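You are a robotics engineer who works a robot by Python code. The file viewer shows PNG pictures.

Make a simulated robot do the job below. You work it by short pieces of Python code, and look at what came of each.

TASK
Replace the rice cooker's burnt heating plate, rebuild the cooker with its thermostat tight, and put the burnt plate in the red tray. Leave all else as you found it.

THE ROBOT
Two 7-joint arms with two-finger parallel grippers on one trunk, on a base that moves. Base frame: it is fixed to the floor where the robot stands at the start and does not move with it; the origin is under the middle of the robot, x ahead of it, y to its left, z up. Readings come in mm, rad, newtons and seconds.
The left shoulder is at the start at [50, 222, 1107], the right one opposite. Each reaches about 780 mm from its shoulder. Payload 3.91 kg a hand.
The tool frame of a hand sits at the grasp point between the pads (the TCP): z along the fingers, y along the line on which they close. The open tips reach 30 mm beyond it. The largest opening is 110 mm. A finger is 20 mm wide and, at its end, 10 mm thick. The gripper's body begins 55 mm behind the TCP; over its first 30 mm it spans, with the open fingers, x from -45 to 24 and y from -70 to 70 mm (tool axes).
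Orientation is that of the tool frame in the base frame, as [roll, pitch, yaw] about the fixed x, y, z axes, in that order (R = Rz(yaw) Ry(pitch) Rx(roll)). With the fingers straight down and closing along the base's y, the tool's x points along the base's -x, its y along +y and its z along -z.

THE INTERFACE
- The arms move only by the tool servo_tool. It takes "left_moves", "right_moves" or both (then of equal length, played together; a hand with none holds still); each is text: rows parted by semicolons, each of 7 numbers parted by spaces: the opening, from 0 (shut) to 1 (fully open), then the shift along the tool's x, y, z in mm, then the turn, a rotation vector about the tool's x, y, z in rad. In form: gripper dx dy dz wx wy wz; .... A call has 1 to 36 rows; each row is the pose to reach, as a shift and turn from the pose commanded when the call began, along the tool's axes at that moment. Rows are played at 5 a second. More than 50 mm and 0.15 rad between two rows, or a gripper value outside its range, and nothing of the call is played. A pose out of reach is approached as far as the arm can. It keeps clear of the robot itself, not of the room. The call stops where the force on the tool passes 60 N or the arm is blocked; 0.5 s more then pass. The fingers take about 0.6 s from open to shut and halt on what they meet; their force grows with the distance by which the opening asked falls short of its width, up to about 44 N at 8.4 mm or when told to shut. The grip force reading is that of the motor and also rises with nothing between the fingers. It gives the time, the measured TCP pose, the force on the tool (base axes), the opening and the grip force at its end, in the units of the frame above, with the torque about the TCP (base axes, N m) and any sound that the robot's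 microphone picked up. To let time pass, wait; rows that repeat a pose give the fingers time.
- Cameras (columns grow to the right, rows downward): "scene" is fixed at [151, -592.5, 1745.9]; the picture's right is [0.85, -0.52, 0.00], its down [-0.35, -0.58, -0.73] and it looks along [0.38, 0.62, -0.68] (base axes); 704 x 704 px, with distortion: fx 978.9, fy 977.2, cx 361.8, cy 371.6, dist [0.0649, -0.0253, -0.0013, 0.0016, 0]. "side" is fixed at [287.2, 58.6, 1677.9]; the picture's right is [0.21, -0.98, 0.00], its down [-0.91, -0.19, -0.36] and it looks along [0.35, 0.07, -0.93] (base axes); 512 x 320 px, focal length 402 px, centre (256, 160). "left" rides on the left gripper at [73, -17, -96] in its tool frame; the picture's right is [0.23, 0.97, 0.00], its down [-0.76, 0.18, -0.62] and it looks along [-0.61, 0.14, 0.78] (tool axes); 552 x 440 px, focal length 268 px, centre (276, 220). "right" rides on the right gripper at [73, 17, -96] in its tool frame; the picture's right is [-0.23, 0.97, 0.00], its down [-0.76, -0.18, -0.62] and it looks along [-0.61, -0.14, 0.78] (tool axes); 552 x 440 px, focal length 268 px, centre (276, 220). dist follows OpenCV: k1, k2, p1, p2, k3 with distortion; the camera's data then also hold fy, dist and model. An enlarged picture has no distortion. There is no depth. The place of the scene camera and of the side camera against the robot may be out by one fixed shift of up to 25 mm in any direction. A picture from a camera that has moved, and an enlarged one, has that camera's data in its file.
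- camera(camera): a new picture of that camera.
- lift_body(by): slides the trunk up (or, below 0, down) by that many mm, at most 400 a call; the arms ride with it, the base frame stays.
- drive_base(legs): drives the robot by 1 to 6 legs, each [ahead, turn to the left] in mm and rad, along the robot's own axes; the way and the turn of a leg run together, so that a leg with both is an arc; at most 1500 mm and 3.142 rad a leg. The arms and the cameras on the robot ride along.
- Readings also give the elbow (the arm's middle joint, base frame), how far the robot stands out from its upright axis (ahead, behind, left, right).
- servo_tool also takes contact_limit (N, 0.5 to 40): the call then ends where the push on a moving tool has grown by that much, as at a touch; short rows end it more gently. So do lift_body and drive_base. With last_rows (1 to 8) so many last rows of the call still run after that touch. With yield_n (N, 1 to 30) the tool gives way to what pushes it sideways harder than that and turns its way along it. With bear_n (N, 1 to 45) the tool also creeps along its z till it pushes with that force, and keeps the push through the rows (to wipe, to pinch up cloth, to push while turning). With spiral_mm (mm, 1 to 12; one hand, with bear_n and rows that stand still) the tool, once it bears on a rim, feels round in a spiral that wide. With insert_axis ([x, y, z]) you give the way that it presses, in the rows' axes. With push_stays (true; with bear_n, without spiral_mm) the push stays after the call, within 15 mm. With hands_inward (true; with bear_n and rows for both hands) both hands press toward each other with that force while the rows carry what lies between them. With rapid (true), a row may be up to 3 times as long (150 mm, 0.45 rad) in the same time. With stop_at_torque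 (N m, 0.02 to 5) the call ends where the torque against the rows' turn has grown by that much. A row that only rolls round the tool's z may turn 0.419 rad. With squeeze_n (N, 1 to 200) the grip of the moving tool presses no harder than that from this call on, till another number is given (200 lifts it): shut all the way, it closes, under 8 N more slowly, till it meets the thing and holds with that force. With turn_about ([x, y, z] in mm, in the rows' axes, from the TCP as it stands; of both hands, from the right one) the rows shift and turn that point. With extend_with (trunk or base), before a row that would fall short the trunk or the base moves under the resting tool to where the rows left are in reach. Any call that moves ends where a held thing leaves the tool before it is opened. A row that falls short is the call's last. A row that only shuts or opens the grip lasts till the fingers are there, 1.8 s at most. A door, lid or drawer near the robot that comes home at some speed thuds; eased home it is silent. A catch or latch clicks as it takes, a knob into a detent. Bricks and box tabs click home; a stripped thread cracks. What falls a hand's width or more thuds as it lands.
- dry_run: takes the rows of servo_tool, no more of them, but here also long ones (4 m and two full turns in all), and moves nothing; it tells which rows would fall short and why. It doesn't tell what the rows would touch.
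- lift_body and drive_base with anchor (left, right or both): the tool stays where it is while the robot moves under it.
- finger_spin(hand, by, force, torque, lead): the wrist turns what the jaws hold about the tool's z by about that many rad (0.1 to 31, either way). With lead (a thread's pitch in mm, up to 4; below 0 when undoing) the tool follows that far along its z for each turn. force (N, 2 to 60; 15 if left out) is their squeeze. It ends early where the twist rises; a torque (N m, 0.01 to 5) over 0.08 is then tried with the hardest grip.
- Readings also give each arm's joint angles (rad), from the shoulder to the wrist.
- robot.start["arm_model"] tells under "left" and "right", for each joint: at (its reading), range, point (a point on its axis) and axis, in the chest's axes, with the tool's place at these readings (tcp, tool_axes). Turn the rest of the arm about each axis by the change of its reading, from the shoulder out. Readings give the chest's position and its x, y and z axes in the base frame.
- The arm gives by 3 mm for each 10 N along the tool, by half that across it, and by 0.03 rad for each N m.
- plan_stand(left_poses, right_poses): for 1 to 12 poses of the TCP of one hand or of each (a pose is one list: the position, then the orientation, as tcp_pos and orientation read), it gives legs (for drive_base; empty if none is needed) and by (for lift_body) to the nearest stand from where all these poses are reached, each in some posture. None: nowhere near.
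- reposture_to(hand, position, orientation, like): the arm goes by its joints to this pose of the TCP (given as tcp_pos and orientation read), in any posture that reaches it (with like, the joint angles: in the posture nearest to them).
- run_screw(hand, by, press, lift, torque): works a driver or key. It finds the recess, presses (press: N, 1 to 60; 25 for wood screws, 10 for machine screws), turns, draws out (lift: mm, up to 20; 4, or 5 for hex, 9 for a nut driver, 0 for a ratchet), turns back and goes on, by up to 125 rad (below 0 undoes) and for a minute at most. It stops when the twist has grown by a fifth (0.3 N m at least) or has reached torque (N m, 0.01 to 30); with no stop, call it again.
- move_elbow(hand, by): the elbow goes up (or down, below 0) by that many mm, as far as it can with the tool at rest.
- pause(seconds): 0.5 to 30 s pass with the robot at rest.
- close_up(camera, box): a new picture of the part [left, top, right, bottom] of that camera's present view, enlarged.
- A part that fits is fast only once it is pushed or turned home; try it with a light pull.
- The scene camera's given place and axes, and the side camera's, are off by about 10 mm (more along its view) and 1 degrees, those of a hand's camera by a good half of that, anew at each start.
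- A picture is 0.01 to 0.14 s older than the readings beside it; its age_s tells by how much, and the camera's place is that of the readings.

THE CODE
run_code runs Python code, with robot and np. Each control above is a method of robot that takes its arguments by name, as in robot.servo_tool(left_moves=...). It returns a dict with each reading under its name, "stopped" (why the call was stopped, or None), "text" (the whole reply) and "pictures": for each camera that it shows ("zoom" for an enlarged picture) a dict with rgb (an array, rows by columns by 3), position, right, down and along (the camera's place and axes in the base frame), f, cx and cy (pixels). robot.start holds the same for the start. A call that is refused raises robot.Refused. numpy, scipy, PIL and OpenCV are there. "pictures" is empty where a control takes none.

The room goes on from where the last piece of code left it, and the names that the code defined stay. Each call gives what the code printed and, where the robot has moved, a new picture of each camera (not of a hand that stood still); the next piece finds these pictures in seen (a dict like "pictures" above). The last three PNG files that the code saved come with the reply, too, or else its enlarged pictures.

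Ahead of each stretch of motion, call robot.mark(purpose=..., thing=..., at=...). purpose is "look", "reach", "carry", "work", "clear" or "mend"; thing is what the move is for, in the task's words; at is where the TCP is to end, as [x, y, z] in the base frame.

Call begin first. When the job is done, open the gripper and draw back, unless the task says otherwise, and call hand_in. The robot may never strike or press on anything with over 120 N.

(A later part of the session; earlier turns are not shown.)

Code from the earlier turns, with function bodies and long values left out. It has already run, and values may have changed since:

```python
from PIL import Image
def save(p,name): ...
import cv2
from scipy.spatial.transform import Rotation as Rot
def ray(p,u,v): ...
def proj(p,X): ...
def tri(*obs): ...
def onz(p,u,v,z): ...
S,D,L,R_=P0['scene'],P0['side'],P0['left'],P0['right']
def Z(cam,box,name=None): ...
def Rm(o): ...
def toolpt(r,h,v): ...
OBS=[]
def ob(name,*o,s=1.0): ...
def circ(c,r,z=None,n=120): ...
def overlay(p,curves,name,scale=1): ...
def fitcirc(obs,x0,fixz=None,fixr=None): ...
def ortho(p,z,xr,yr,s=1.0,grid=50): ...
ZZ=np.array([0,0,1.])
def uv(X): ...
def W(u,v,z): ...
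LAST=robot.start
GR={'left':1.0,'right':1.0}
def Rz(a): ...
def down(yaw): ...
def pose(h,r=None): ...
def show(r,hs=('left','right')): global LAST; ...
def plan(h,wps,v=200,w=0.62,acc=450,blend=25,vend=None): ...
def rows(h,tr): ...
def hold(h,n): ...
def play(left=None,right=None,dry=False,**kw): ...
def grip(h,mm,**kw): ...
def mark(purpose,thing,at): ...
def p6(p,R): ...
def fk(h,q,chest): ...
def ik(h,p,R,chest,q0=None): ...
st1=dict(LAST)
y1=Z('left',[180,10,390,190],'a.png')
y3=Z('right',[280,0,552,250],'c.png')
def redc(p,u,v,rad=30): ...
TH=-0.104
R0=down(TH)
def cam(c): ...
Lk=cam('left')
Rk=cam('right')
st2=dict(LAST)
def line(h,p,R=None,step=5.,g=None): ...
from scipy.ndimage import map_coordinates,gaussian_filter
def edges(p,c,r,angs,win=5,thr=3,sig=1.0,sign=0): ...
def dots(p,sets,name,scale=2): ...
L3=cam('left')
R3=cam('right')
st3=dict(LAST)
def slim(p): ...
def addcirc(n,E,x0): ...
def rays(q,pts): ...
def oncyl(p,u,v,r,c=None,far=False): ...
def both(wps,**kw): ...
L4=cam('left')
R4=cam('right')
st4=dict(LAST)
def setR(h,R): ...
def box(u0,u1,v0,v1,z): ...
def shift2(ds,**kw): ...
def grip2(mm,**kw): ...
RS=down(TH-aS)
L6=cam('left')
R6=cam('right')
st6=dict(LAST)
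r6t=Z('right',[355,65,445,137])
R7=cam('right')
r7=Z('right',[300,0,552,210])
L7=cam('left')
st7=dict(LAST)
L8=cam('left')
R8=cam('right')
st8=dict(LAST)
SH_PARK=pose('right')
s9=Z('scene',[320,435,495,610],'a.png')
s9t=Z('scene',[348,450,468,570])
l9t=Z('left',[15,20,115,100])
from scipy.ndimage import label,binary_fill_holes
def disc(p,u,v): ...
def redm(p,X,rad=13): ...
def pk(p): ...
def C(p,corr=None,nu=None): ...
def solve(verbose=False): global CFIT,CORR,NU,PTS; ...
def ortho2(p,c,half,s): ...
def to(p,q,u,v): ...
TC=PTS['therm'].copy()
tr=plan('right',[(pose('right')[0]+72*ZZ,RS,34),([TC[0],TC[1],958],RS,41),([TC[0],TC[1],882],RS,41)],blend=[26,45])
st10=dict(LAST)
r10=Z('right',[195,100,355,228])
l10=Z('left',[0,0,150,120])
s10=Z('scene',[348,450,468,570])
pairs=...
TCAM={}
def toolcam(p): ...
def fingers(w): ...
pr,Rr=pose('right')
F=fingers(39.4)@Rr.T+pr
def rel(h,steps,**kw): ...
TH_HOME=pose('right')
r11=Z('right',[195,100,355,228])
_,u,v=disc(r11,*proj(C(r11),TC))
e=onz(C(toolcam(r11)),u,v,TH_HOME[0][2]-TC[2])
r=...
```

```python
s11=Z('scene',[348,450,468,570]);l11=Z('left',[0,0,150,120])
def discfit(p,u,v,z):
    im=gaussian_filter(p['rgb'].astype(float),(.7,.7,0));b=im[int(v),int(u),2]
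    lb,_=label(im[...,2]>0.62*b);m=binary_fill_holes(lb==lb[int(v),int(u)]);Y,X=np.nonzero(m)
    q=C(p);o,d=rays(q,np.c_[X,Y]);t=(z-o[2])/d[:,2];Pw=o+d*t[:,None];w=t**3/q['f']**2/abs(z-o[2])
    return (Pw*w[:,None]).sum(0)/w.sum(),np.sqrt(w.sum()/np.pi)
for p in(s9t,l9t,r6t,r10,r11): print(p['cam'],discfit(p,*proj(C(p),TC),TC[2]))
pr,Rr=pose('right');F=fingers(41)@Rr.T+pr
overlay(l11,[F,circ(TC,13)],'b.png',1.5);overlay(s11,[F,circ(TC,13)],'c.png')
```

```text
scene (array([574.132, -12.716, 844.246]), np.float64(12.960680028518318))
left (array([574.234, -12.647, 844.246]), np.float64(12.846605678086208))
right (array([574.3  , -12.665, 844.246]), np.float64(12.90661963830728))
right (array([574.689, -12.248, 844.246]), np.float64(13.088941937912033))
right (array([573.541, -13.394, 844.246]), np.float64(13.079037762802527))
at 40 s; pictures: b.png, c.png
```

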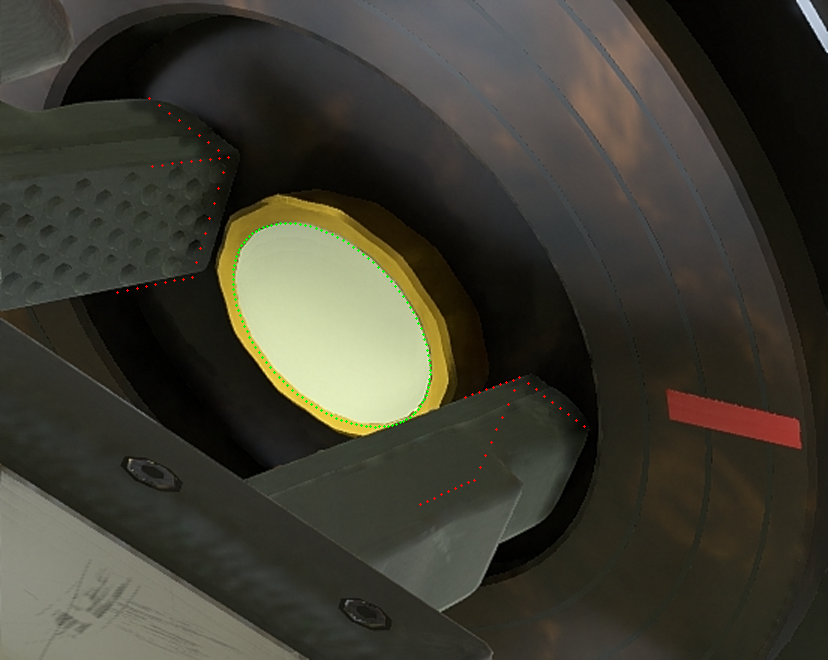

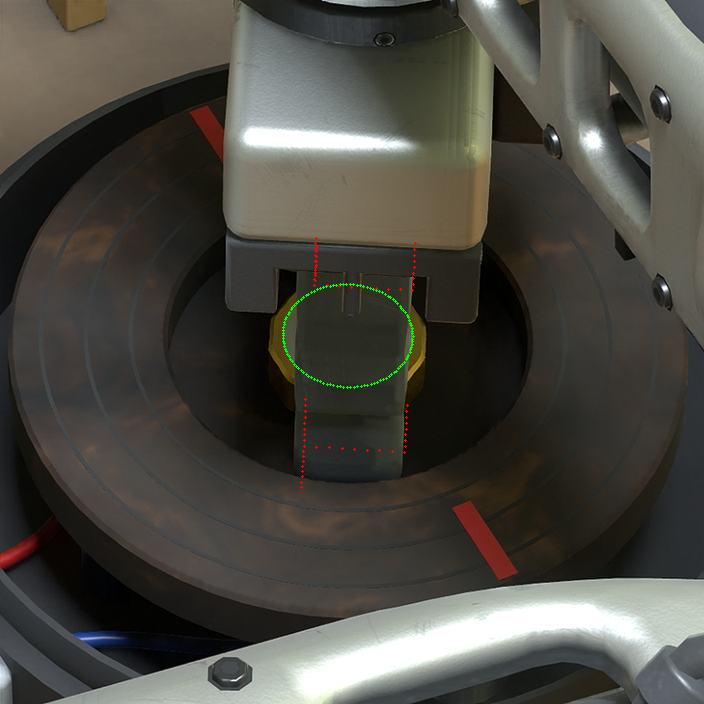

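```python
r=rel('right',[(0,1.2,0.2,-0.8)],squeeze_n=20)
TH_HOME=pose('right');r12=Z('right',[195,100,355,228]);st12=dict(LAST)
print('therm in tool',discfit(toolcam(r12),*proj(C(r12),TC),21.5))
mark('work','thermostat',TH_HOME[0]+6*ZZ)
r=show(robot.finger_spin(hand='right',by=-25,force=20,torque=1.5,lead=-2),('right',))
r13=Z('right',[195,100,355,228],'a.png');l13=Z('left',[0,0,150,120],'b.png')
```

```text
t 41.1 stopped: None
  right [572.9 -14.  866.1] uv [-0.3 -1. ] rot [ 0.003 -0.001 -0.631] F [0.7, 0.7, 0.3] T [0.07, -0.04, 0.02] w 30.9 gf 16.7
  | right joints allow a turn about the tool's z of: [4.014, -1.92]
therm in tool (array([ 0.053,  0.073, 21.5  ]), np.float64(13.018431989821165))
t 85.7 stopped: it has come off its thread and is still held
  right [573.  -15.1 877. ] uv [-0.1 -2.1] rot [-0.004  0.012  0.955] F [-0.5, 0.0, 0.7] T [0.0, -0.01, 0.0] w 30.9 gf 16.4
  | fingers rolled: -20.42
  | strokes: 8
  | stopped: it has come off its thread and is still held
at 86 s; pictures: scene, right, side, a.png, b.png
```

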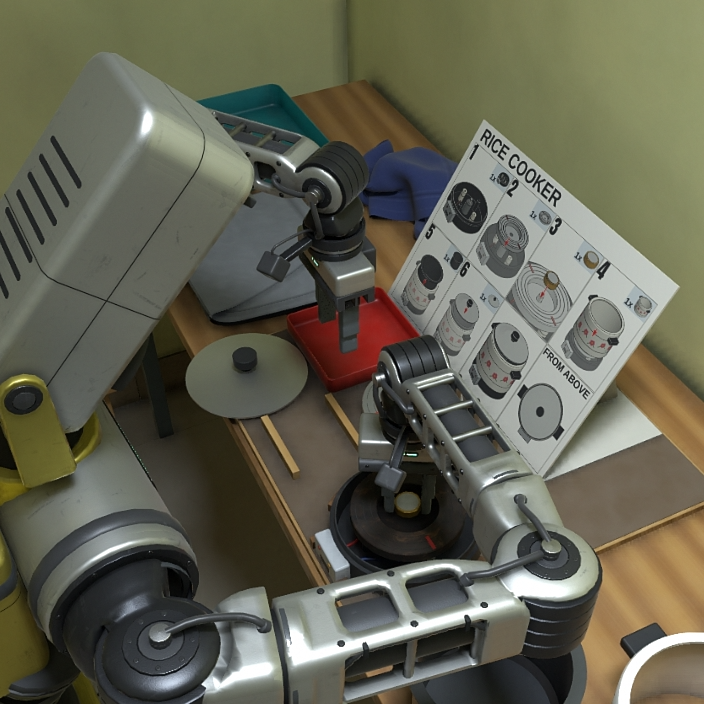

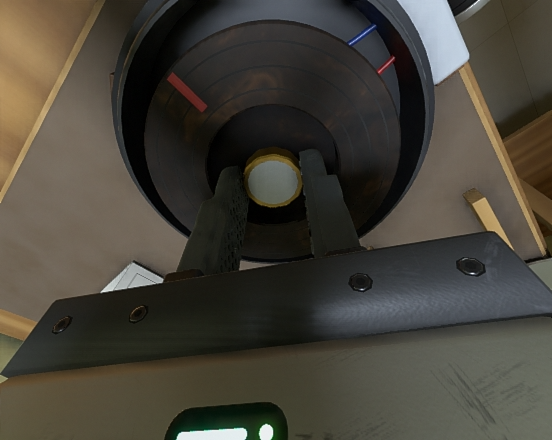

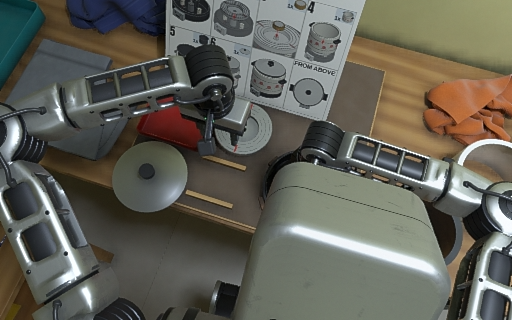

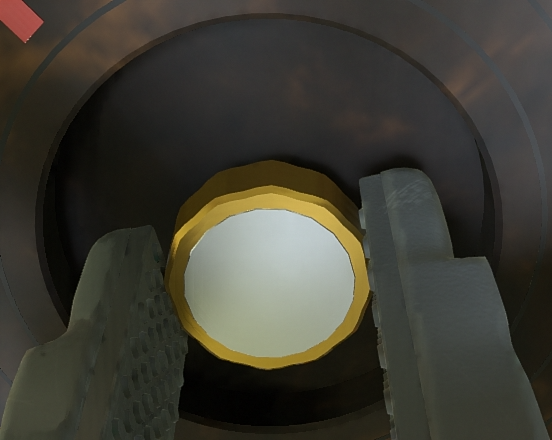

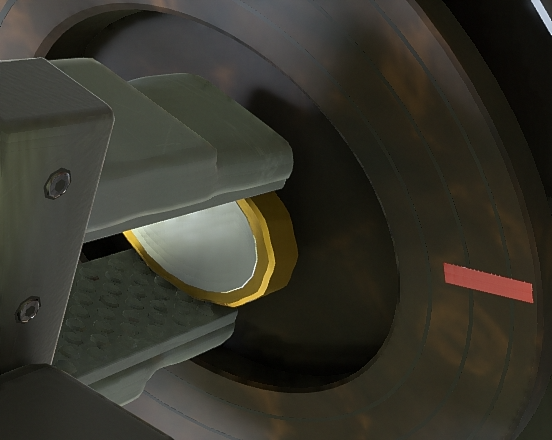

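```python
GR['right']=0.0;TH_OFF=pose('right');st13=dict(LAST)
print('therm in tool',discfit(toolcam(r13),270,283,21.5))
print(LAST['right_joint angles'],LAST['right_elbow'])
for P_,y in[((20,-215,960),.4),((60,-240,950),.3),((90,-220,940),.3),((110,-200,930),.3)]:
    p=W(*P_);R=down(y);q,e=ik('right',p,R,np.array(LAST['chest position']),LAST['right_joint angles']);J=fk('right',q,np.array(LAST['chest position']))[2]
    print(P_,q,e,'cam',proj(C(S),p+R@[85,17,-105]).round(),'tip',proj(C(S),p-30*ZZ).round(),'wrist',proj(C(S),J[5]).round(),'elbow',proj(C(S),J[3]).round())
print('rim',[np.hypot(*uv(onz(C(s9),*a,837))[:2]).round(1) for a in[(64,330),(637,340),(350,100),(350,553)]],[np.hypot(*uv(onz(C(s9),*a,837))[:2]).round(1) for a in[(56,330),(646,340),(350,96),(350,561)]])
print('plate',[np.hypot(*(onz(C(s9),*a,844.5)-TC)[:2]).round(1) for a in[(119,300),(584,305),(350,116),(350,485)]],[np.hypot(*(onz(C(s9),*a,844.5)-TC)[:2]).round(1) for a in[(229,290),(474,295)]])
```

```text
therm in tool (array([ 0.348,  0.412, 21.5  ]), np.float64(12.788486959818483))
[1.489, 0.307, -1.607, 1.712, -1.644, 1.527, -2.69] [510.5, -293.3, 1084.2]
(20, -215, 960) [ 1.63  0.99 -1.49  1.99 -1.49  1.67 -2.54] 0.0 cam [479. 573.] tip [529. 603.] wrist [558. 450.] elbow [583. 828.]
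(60, -240, 950) [ 1.61  0.99 -1.51  1.83 -1.53  1.65 -2.6 ] 0.0 cam [527. 579.] tip [578. 613.] wrist [615. 464.] elbow [582. 830.]
(90, -220, 940) [ 1.59  0.87 -1.53  1.69 -1.55  1.63 -2.63] 0.0 cam [543. 555.] tip [590. 592.] wrist [626. 445.] elbow [589. 778.]
(110, -200, 930) [ 1.58  0.78 -1.54  1.58 -1.57  1.61 -2.64] 0.0 cam [548. 537.] tip [593. 575.] wrist [632. 429.] elbow [590. 741.]
rim [np.float64(83.5), np.float64(84.3), np.float64(80.9), np.float64(85.3)] [np.float64(85.8), np.float64(86.8), np.float64(82.6), np.float64(88.0)]
plate [np.float64(67.7), np.float64(67.7), np.float64(67.1), np.float64(68.7)] [np.float64(35.6), np.float64(35.8)]
at 86 s; pictures: none, as the robot has not moved
```

```python
C0=np.array([TC[0],TC[1],0])
RW=down(0.35)
tr=plan('right',[(pose('right')[0]+60*ZZ,None,None),(W(90,-220,948),RW,None)],blend=35,v=160,acc=250)
tl=plan('left',[(W(0,50.8,925),R0,42),(W(0,50.8,884),R0,42)],blend=28,v=160)
tl=hold('left',6)+tl
play(tl,tr,dry=True)
print(min(np.linalg.norm((a[0]-b[0])[:2]) for a,b in zip(tl,tr+[tr[-1]]*20)))
mark('reach','burnt heating plate',W(0,50.8,867))
r=play(tl,tr)
```

```text
rows 15 every row is in reach
188.62823224533489
t 89.0 stopped: None
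  left [579.3  38.2 883.6] uv [-0.3 51.1] rot [-0.     0.003 -0.103] F [-0.2, -0.2, -0.1] T [0.06, 0.02, -0.02] w 43.9 gf 0.0
  right [ 639.9 -242.4  947.3] uv [  89.1 -221.7] rot [0.002 0.001 0.357] F [-0.7, -0.3, -0.4] T [-0.01, 0.0, -0.01] w 30.9 gf 17.3
  | left joints allow a turn about the tool's z of: [1.047, -4.887]
  | right joints allow a turn about the tool's z of: [5.585, -0.175]
at 89 s; pictures: scene, right, left, side
```

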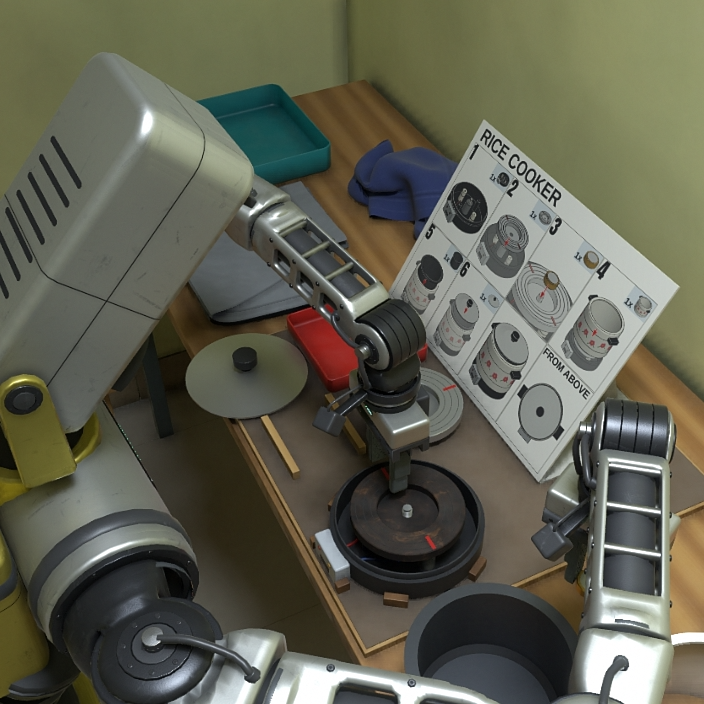

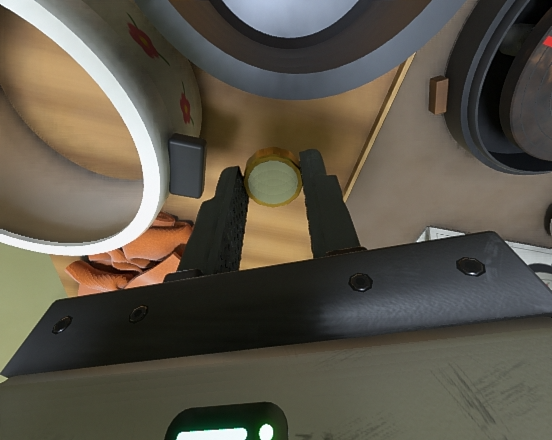

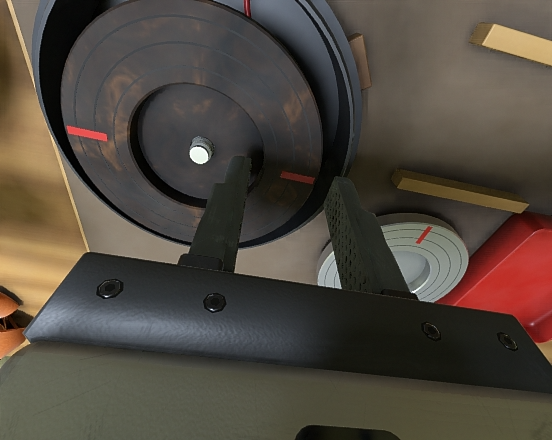

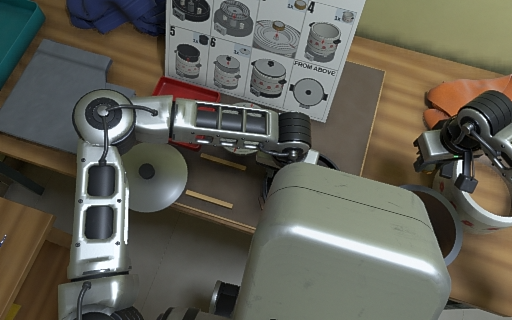

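```python
st14=dict(LAST);l14=Z('left',[50,0,360,248]);s14=Z('scene',[348,450,468,570]);r14=Z('right',[420,0,552,180],'c.png');s14b=Z('scene',[320,435,495,610])
def redm(p,X,rad=13,n=ZZ):
    im=p['rgb'].astype(float);Y_,X_=np.nonzero((im[...,0]>1.55*im[...,1])&(im[...,0]-im[...,1]>30)&(abs(im[...,1]-im[...,2])<0.15*(im[...,0]-im[...,1])+3))
    o,d=rays(C(p),np.c_[X_,Y_]);t=((np.array(X)-o)@n)/(d@n);Pw=o+d*t[:,None];c=np.array(X,float)
    for _ in range(3):
        w=t**3*(np.linalg.norm(Pw-c,axis=1)<rad);c=(Pw*w[:,None]).sum(0)/w.sum()
    return (p,*proj(C(p),c))
for n,s in(('oldL',1),('oldR',-1)):
    _,u,v=redm(l14,PTS[n]);print(n,uv(PTS[n]),uv(onz(C(l14),u,v,845)),'tool',onz(C(toolcam(l14)),u,v,38.6))
r=rel('left',[(None,0,-.3,z) for z in(5,10,14,17)],contact_limit=5)
r=grip('left',0,squeeze_n=200)
PL_HOME=pose('left');st15=dict(LAST);l15=Z('left',[20,0,360,272],'a.png');s15=Z('scene',[348,450,468,570],'b.png')
```

```text
oldL [ -0.5  56.6 845. ] [  0.4  55.3 845. ] tool [ 0.049  5.632 38.6  ]
oldR [  0.3 -56.4 844.9] [  0.  -58.6 845. ] tool [   0.625 -106.88    38.6  ]
t 90.2 stopped: None
  left [579.2  38.6 867.7] uv [-0.4 51.5] rot [-0.     0.001 -0.103] F [-0.4, 0.2, -0.1] T [-0.03, 0.01, 0.01] w 43.9 gf 0.1
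  | left joints allow a turn about the tool's z of: [1.047, -4.887]
t 90.8 stopped: None
  left [579.1  38.3 867.7] uv [-0.5 51.2] rot [-0.002  0.001 -0.103] F [0.3, 1.4, 0.0] T [-0.08, -0.06, -0.03] w 32.8 gf 44.0
  | left joints allow a turn about the tool's z of: [1.047, -4.887]
at 91 s; pictures: scene, left, side, c.png, a.png, b.png
```

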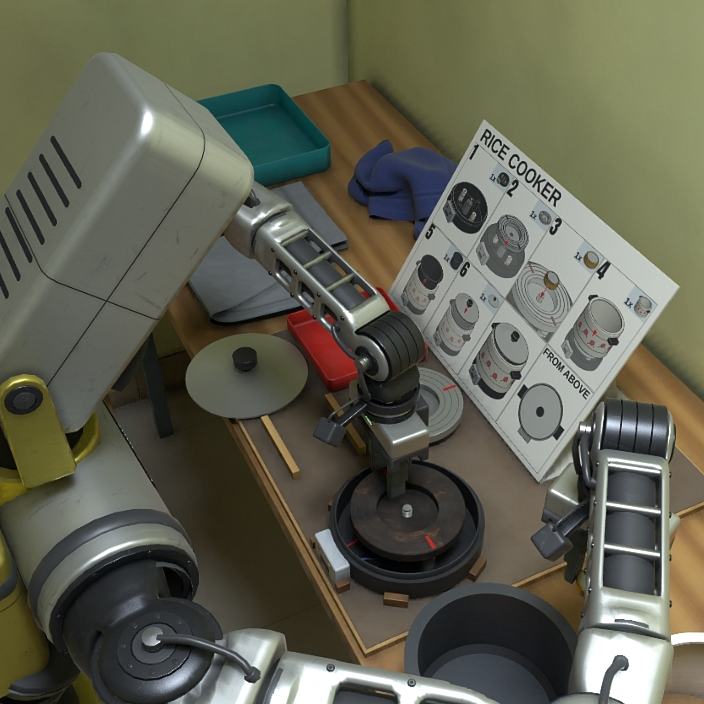

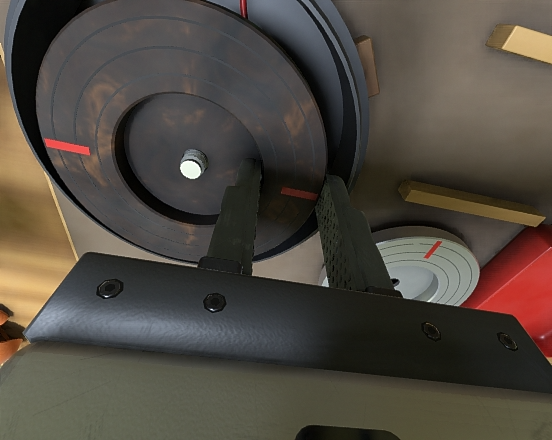

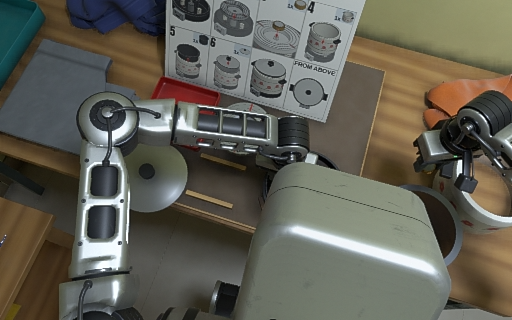

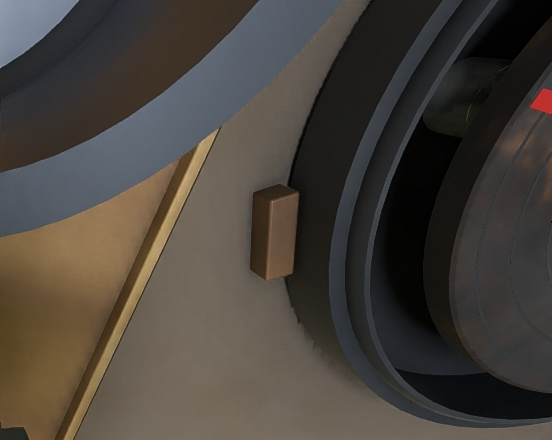

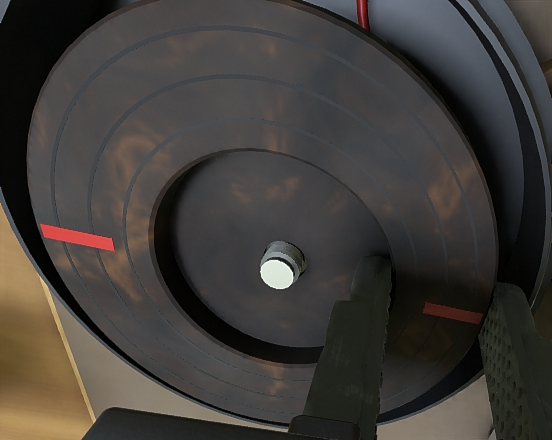

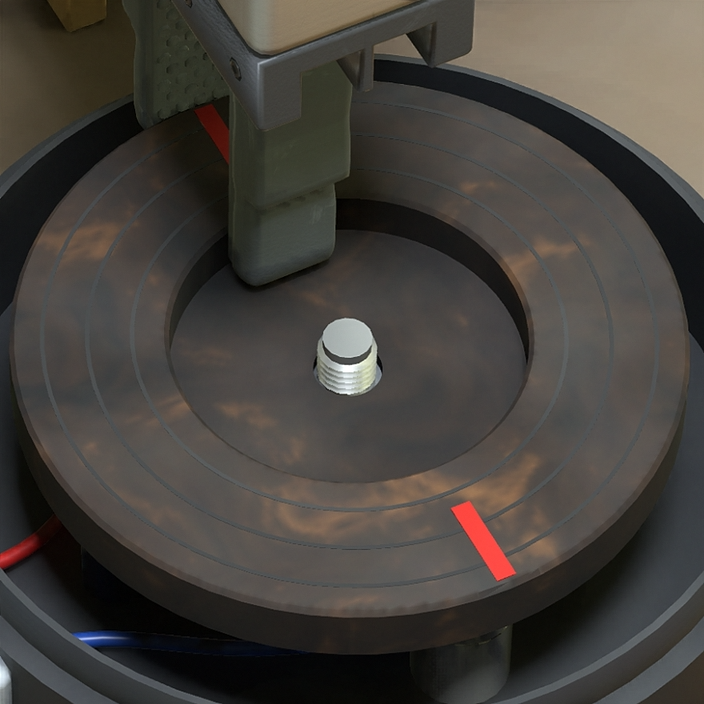

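```python
mark('carry','burnt heating plate',W(43,335,845))
r=rel('left',[(None,0,0,-z) for z in(3,7,11,15,20,25)],contact_limit=15)
l16=Z('left',[20,0,360,272],'a.png');s16=Z('scene',[330,425,490,595],'b.png');r16=Z('right',[420,0,552,180],'c.png');st16=dict(LAST)
```

```text
t 92.4 stopped: None
  left [578.9  37.5 891.4] uv [-0.6 50.4] rot [ 0.005 -0.    -0.104] F [-0.8, -0.8, -4.6] T [0.19, -0.04, -0.02] w 32.8 gf 44.1
  | left joints allow a turn about the tool's z of: [1.047, -4.887]
at 92 s; pictures: scene, left, side, a.png, b.png, c.png
```

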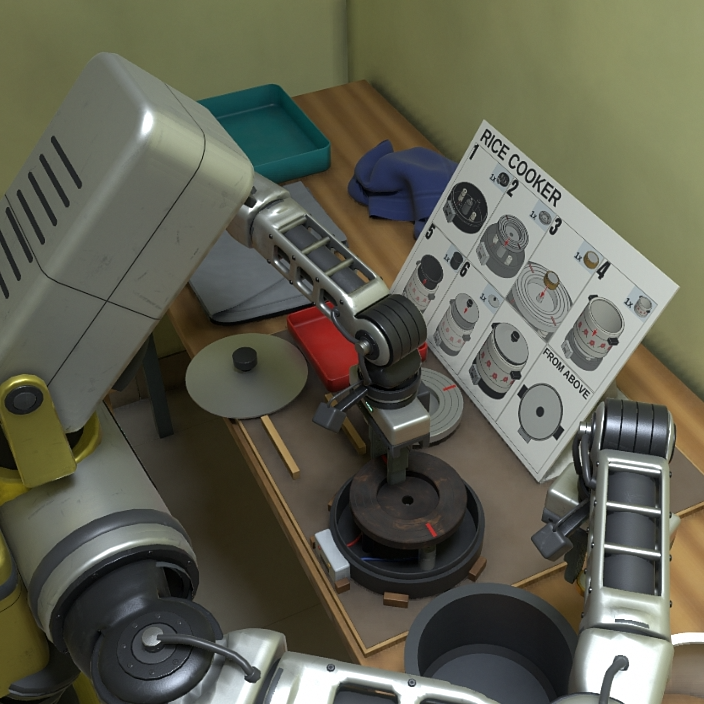

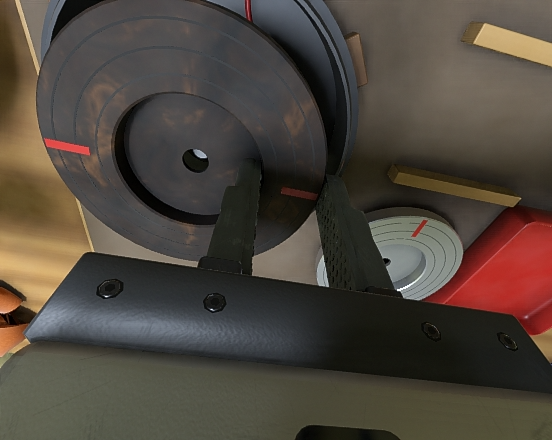

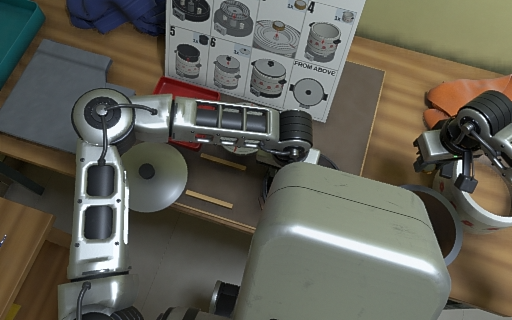

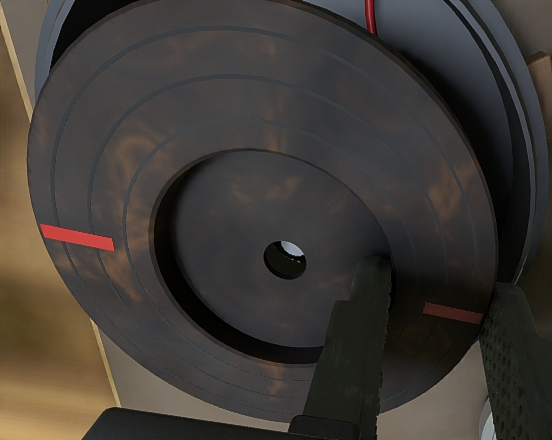

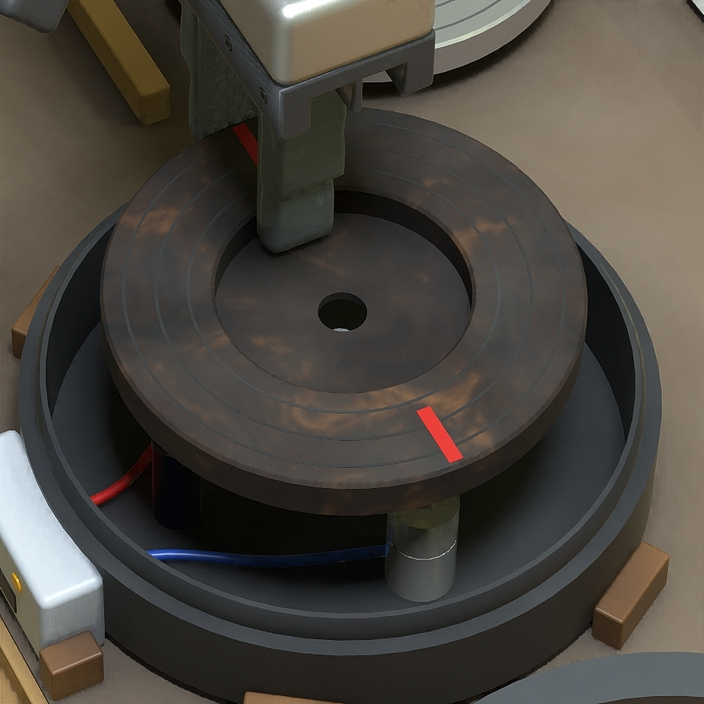

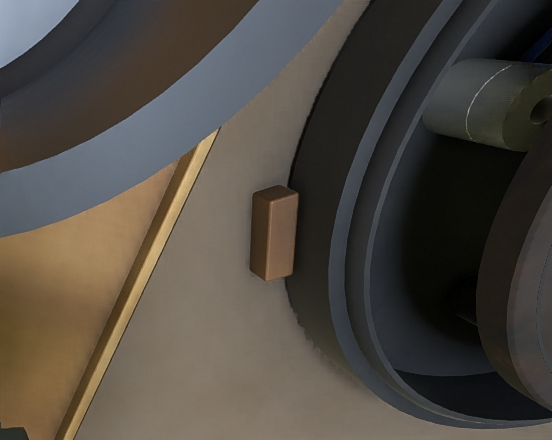

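```python
t1=Z('scene',[280,270,435,410])
def ortho3(p,c,half,s,step=10):
    im=ortho2(p,c,half,s).copy();o=im.copy();n=im.shape[0];c2=uv(c)
    for k in range(-int(half/step),int(half/step)+1):
        x=int(round((half-k*step)*s));cv2.line(o,(x,0),(x,n),(0,255,255),1);cv2.line(o,(0,x),(n,x),(0,255,255),1)
        if k%2==0: cv2.putText(im,'%d'%round(c2[1]+k*step),(x-10,10),0,.35,(255,255,0),1);cv2.putText(im,'%d'%round(c2[0]+k*step),(0,x),0,.35,(255,255,0),1)
    return cv2.addWeighted(im,.88,o,.12,0)
Image.fromarray(np.hstack([ortho3(p,W(90,340,814),100,3) for p in(t1,L6)])).save('a.png')
```

```text
at 92 s; pictures: a.png
```

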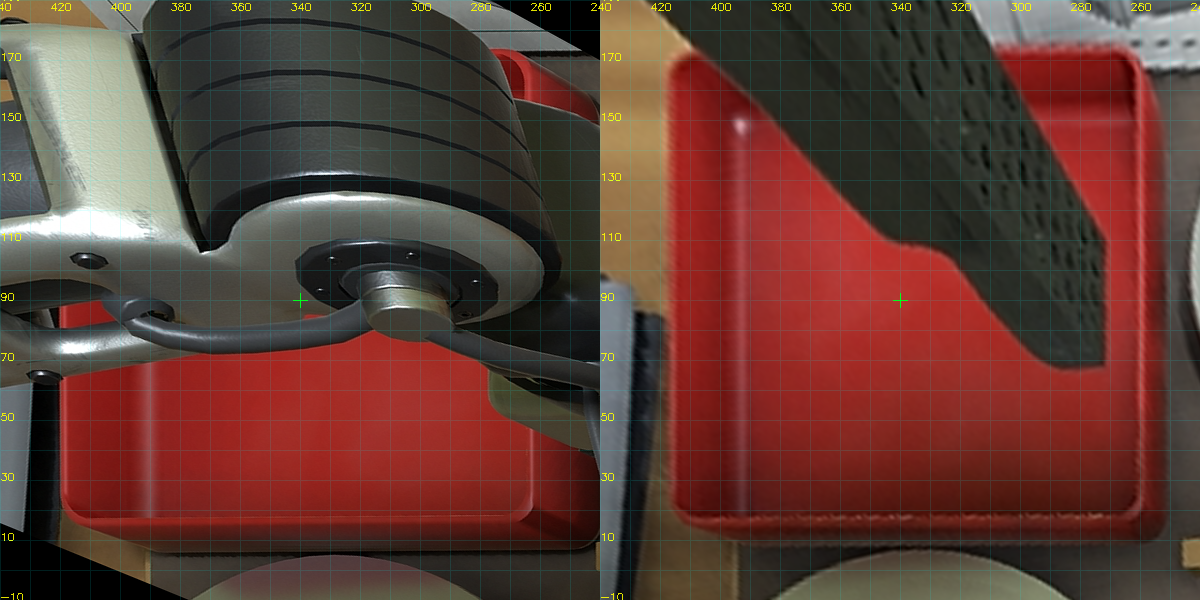

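```python
RT=down(TH+np.pi/4);pt=W(96-50.8*.7071,336.5+50.8*.7071,0)
setR('left',R0)
tl=plan('left',[(W(10,110,908),down(TH+0.1),None),(pt+905*ZZ,RT,None),(pt+868*ZZ,RT,None)],blend=[40,25],v=180,acc=350)
play(tl,dry=True)
mark('carry','burnt heating plate',pt+843*ZZ)
r=play(tl)
a=Z('scene',[280,270,435,410],'a.png');b=Z('side',[125,65,285,165],'b.png')
```

```text
rows 14 every row is in reach
t 95.6 stopped: None
  left [670.2 351.6 868.4] uv [ 57.6 372.3] rot [ 0.001 -0.     0.688] F [0.0, 0.3, -5.1] T [0.19, 0.12, -0.01] w 32.8 gf 44.3
  | left joints allow a turn about the tool's z of: [0.873, -5.061]
at 96 s; pictures: scene, left, side, a.png, b.png
```

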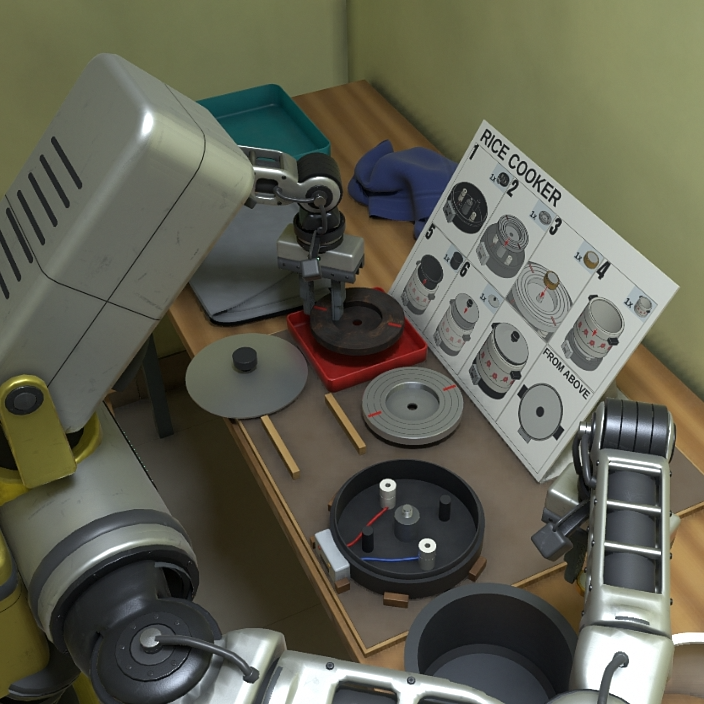

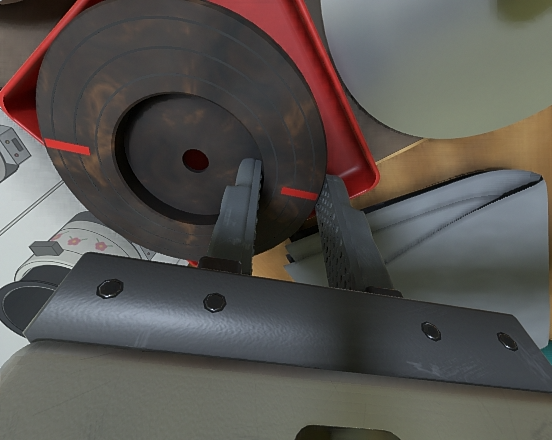

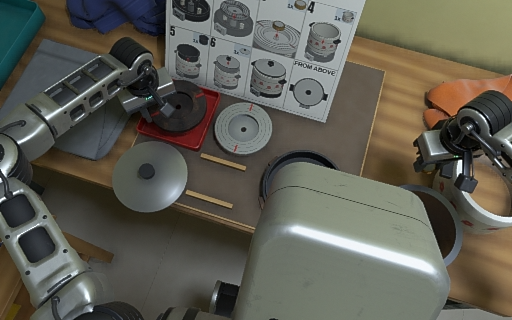

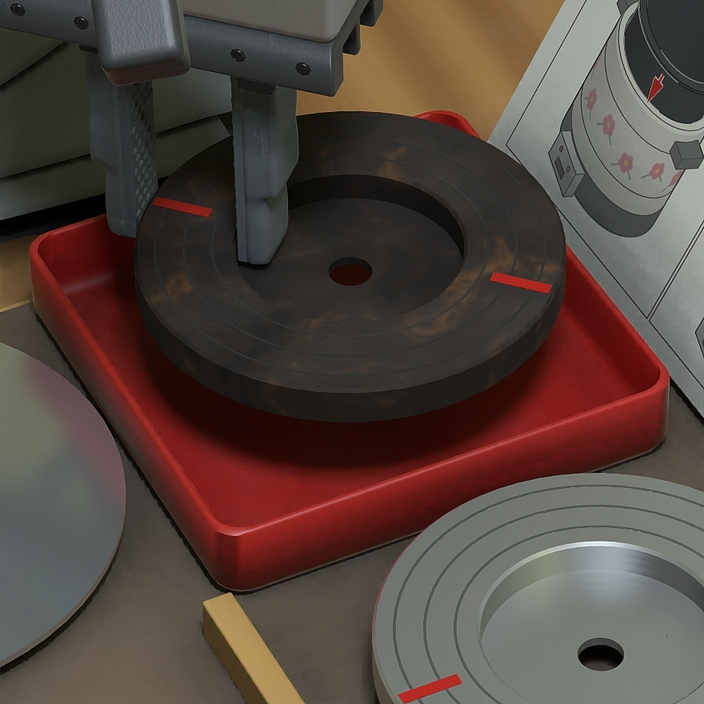

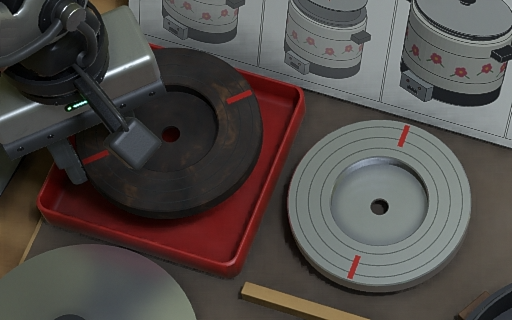

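```python
setR('left',RT)
r=play(line('left',pt+834*ZZ,step=4.5),contact_limit=4.5)
sb=Z('scene',[348,460,468,580],'a.png');rb=Z('right',[420,0,552,180],'b.png');t2=Z('scene',[280,270,435,410],'c.png')
```

```text
t 97.7 stopped: stopped in row 8 (left hand): the force on the tool changed by as much as was asked; the commanded pose now lies on the row's line, as far along as the tool got
  left [673.6 350.9 843.1] uv [ 61.1 371.9] rot [ 0.    -0.003  0.687] F [-1.2, 0.7, -2.6] T [0.07, 0.08, -0.01] w 32.8 gf 44.0
  | left joints allow a turn about the tool's z of: [0.873, -5.061]
  | stopped in row 8 (left hand): the force on the tool changed by as much as was asked; the commanded pose now lies on the row's line, as far along as the tool got
at 98 s; pictures: scene, left, side, a.png, b.png, c.png
```

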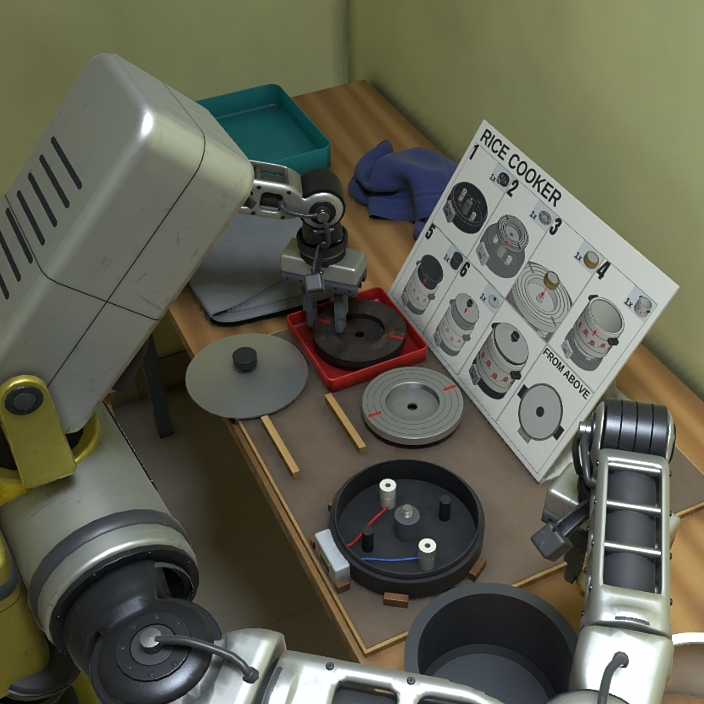

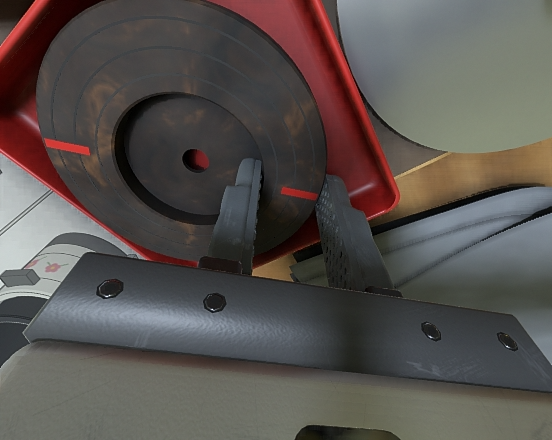

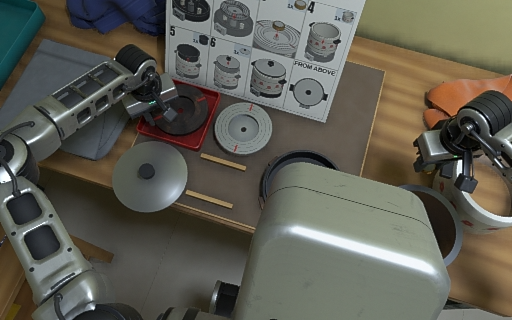

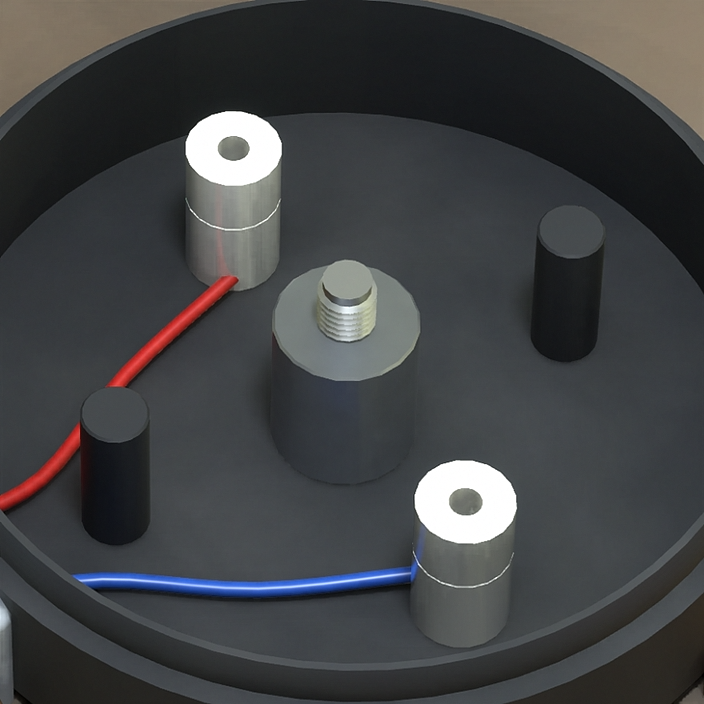

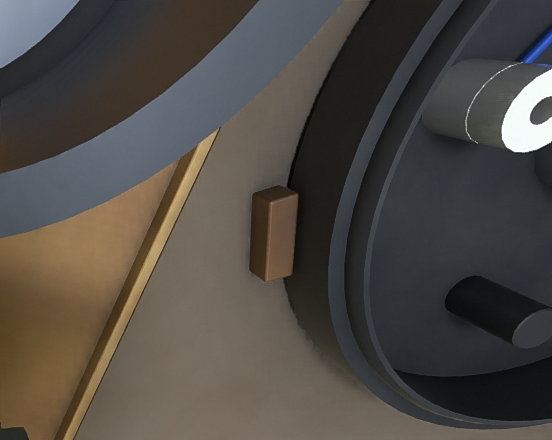

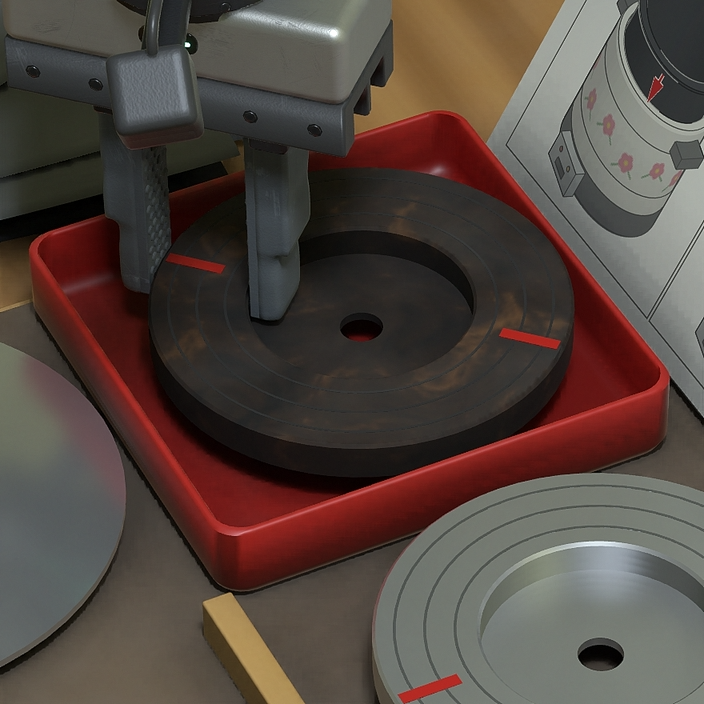

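```python
print('sockets',uv(onz(C(sb),233.5,148,830)),uv(onz(C(sb),465.5,501.5,830)),'boss',uv(onz(C(sb),346.5,322,831)),'stud',uv(onz(C(sb),347.5,279,843)))
NP=(PTS['rednear']+PTS['redfar'])/2;dn=PTS['redfar']-PTS['rednear'];yn=np.arctan2(dn[1],dn[0]);print(uv(NP),yn)
RN=down(yn+np.pi/2);pn=NP-50.7*dn/np.linalg.norm(dn);pn[2]=0
mark('clear','burnt heating plate',pose('left')[0]+35*ZZ)
r=grip('left',43)
setR('left',RT)
tl=plan('left',[(pose('left')[0]+42*ZZ,RT,43),(pn+885*ZZ,RN,43),(pn+858*ZZ,RN,43)],blend=[25,22],v=170,acc=350)
play(tl,dry=True)
mark('reach','new heating plate',pn+840*ZZ)
r=play(tl)
st17=dict(LAST);l17=Z('left',[20,0,360,272],'a.png');s17=Z('scene',[353,347,473,467],'b.png')
for n in('rednear','redfar'):
    _,u,v=redm(l17,PTS[n]);print(n,uv(PTS[n]),uv(onz(C(l17),u,v,NP[2])),'tool',onz(C(toolcam(l17)),u,v,pose('left')[0][2]-NP[2]))
```

```text
sockets [ -0.1  50.4 830. ] [  0.5 -49.7 830. ] boss [ -0.4  -0.8 831. ] stud [  0.2   0.5 843. ]
[100.  175.5 818.3] -0.1065493040406337
t 98.5 stopped: None
  left [673.4 351.1 843.1] uv [ 60.8 372.1] rot [ 0.    -0.003  0.685] F [-0.8, 0.1, -0.5] T [0.02, -0.02, -0.02] w 42.9 gf 0.1
  | left joints allow a turn about the tool's z of: [0.873, -5.061]
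rows 12 every row is in reach
t 101.2 stopped: None
  left [643.1 156.  857.3] uv [ 50.9 174.9] rot [-0.001  0.004  1.465] F [0.3, -0.7, 0.6] T [-0.02, 0.0, -0.03] w 42.9 gf 0.1
  | left joints allow a turn about the tool's z of: [2.269, -3.665]
rednear [ 43.7 175.7 818.3] [ 43.6 175.1 818.3] tool [ 1.21   7.167 38.969]
redfar [156.2 175.4 818.3] [156.2 175.2 818.3] tool [   0.688 -103.987   38.969]
at 101 s; pictures: scene, left, side, a.png, b.png
```

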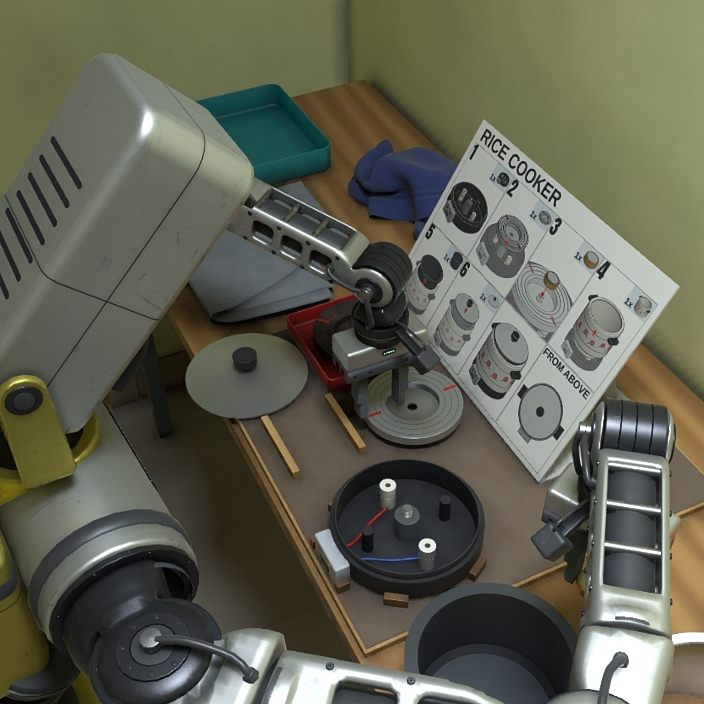

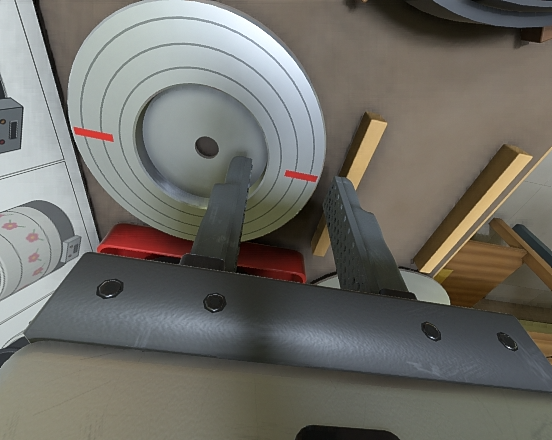

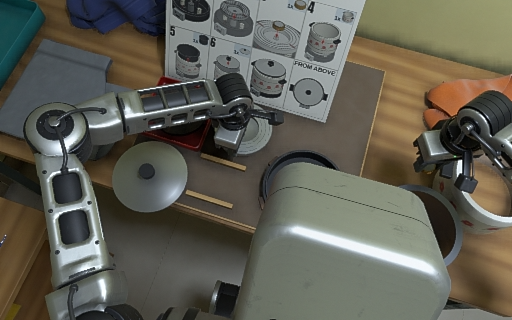

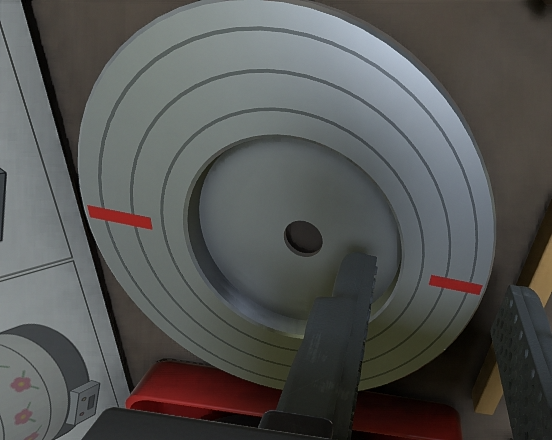

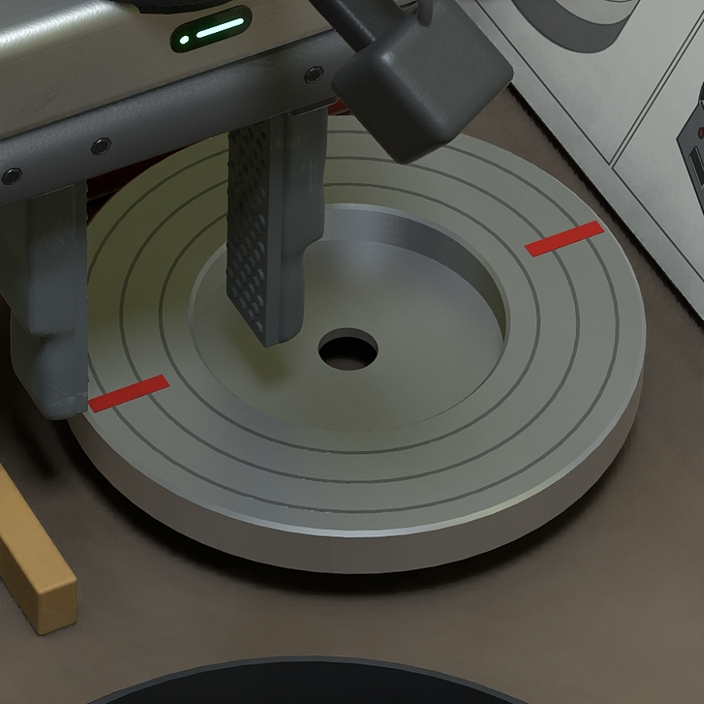

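```python
r=rel('left',[(None,0,1.7,z) for z in(5,10,14,17.5)],contact_limit=5)
r=grip('left',0)
st18=dict(LAST);l18=Z('left',[20,0,360,272],'a.png')
def plate_in_tool(p,z=22.7):
    q=toolcam(p);o=[]
    for y in(5.6,-107): _,u,v=redm(q,np.array([0,y,z]));o.append(onz(C(q),u,v,z))
    return o
for p in(l15,l16,l18):
    a,b=plate_in_tool(p);print(a,b,(a+b)/2,np.linalg.norm(a-b),np.arctan2(a[0]-b[0],a[1]-b[1]))
```

```text
t 102.4 stopped: None
  left [640.5 158.  841.2] uv [ 48.2 176.6] rot [-0.001  0.004  1.465] F [0.2, -0.3, 0.4] T [-0.01, -0.03, -0.02] w 42.9 gf 0.0
  | left joints allow a turn about the tool's z of: [2.269, -3.665]
t 103.3 stopped: None
  left [640.4 158.  841.2] uv [ 48.1 176.6] rot [-0.001  0.004  1.463] F [-0.2, 0.4, -0.3] T [0.0, 0.0, -0.03] w 32.8 gf 44.0
  | left joints allow a turn about the tool's z of: [2.269, -3.665]
[-0.262  4.77  22.7  ] [   0.323 -107.355   22.7  ] [  0.031 -51.292  22.7  ] 112.12629533481436 -0.005217276800764937
[-0.33   2.854 22.7  ] [   0.323 -107.39    22.7  ] [ -0.003 -52.268  22.7  ] 110.24569616761652 -0.005920892043153981
[ 1.159  5.325 22.7  ] [   0.454 -106.834   22.7  ] [  0.807 -50.755  22.7  ] 112.16039194355481 0.006279453602687855
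at 103 s; pictures: scene, left, side, a.png
```

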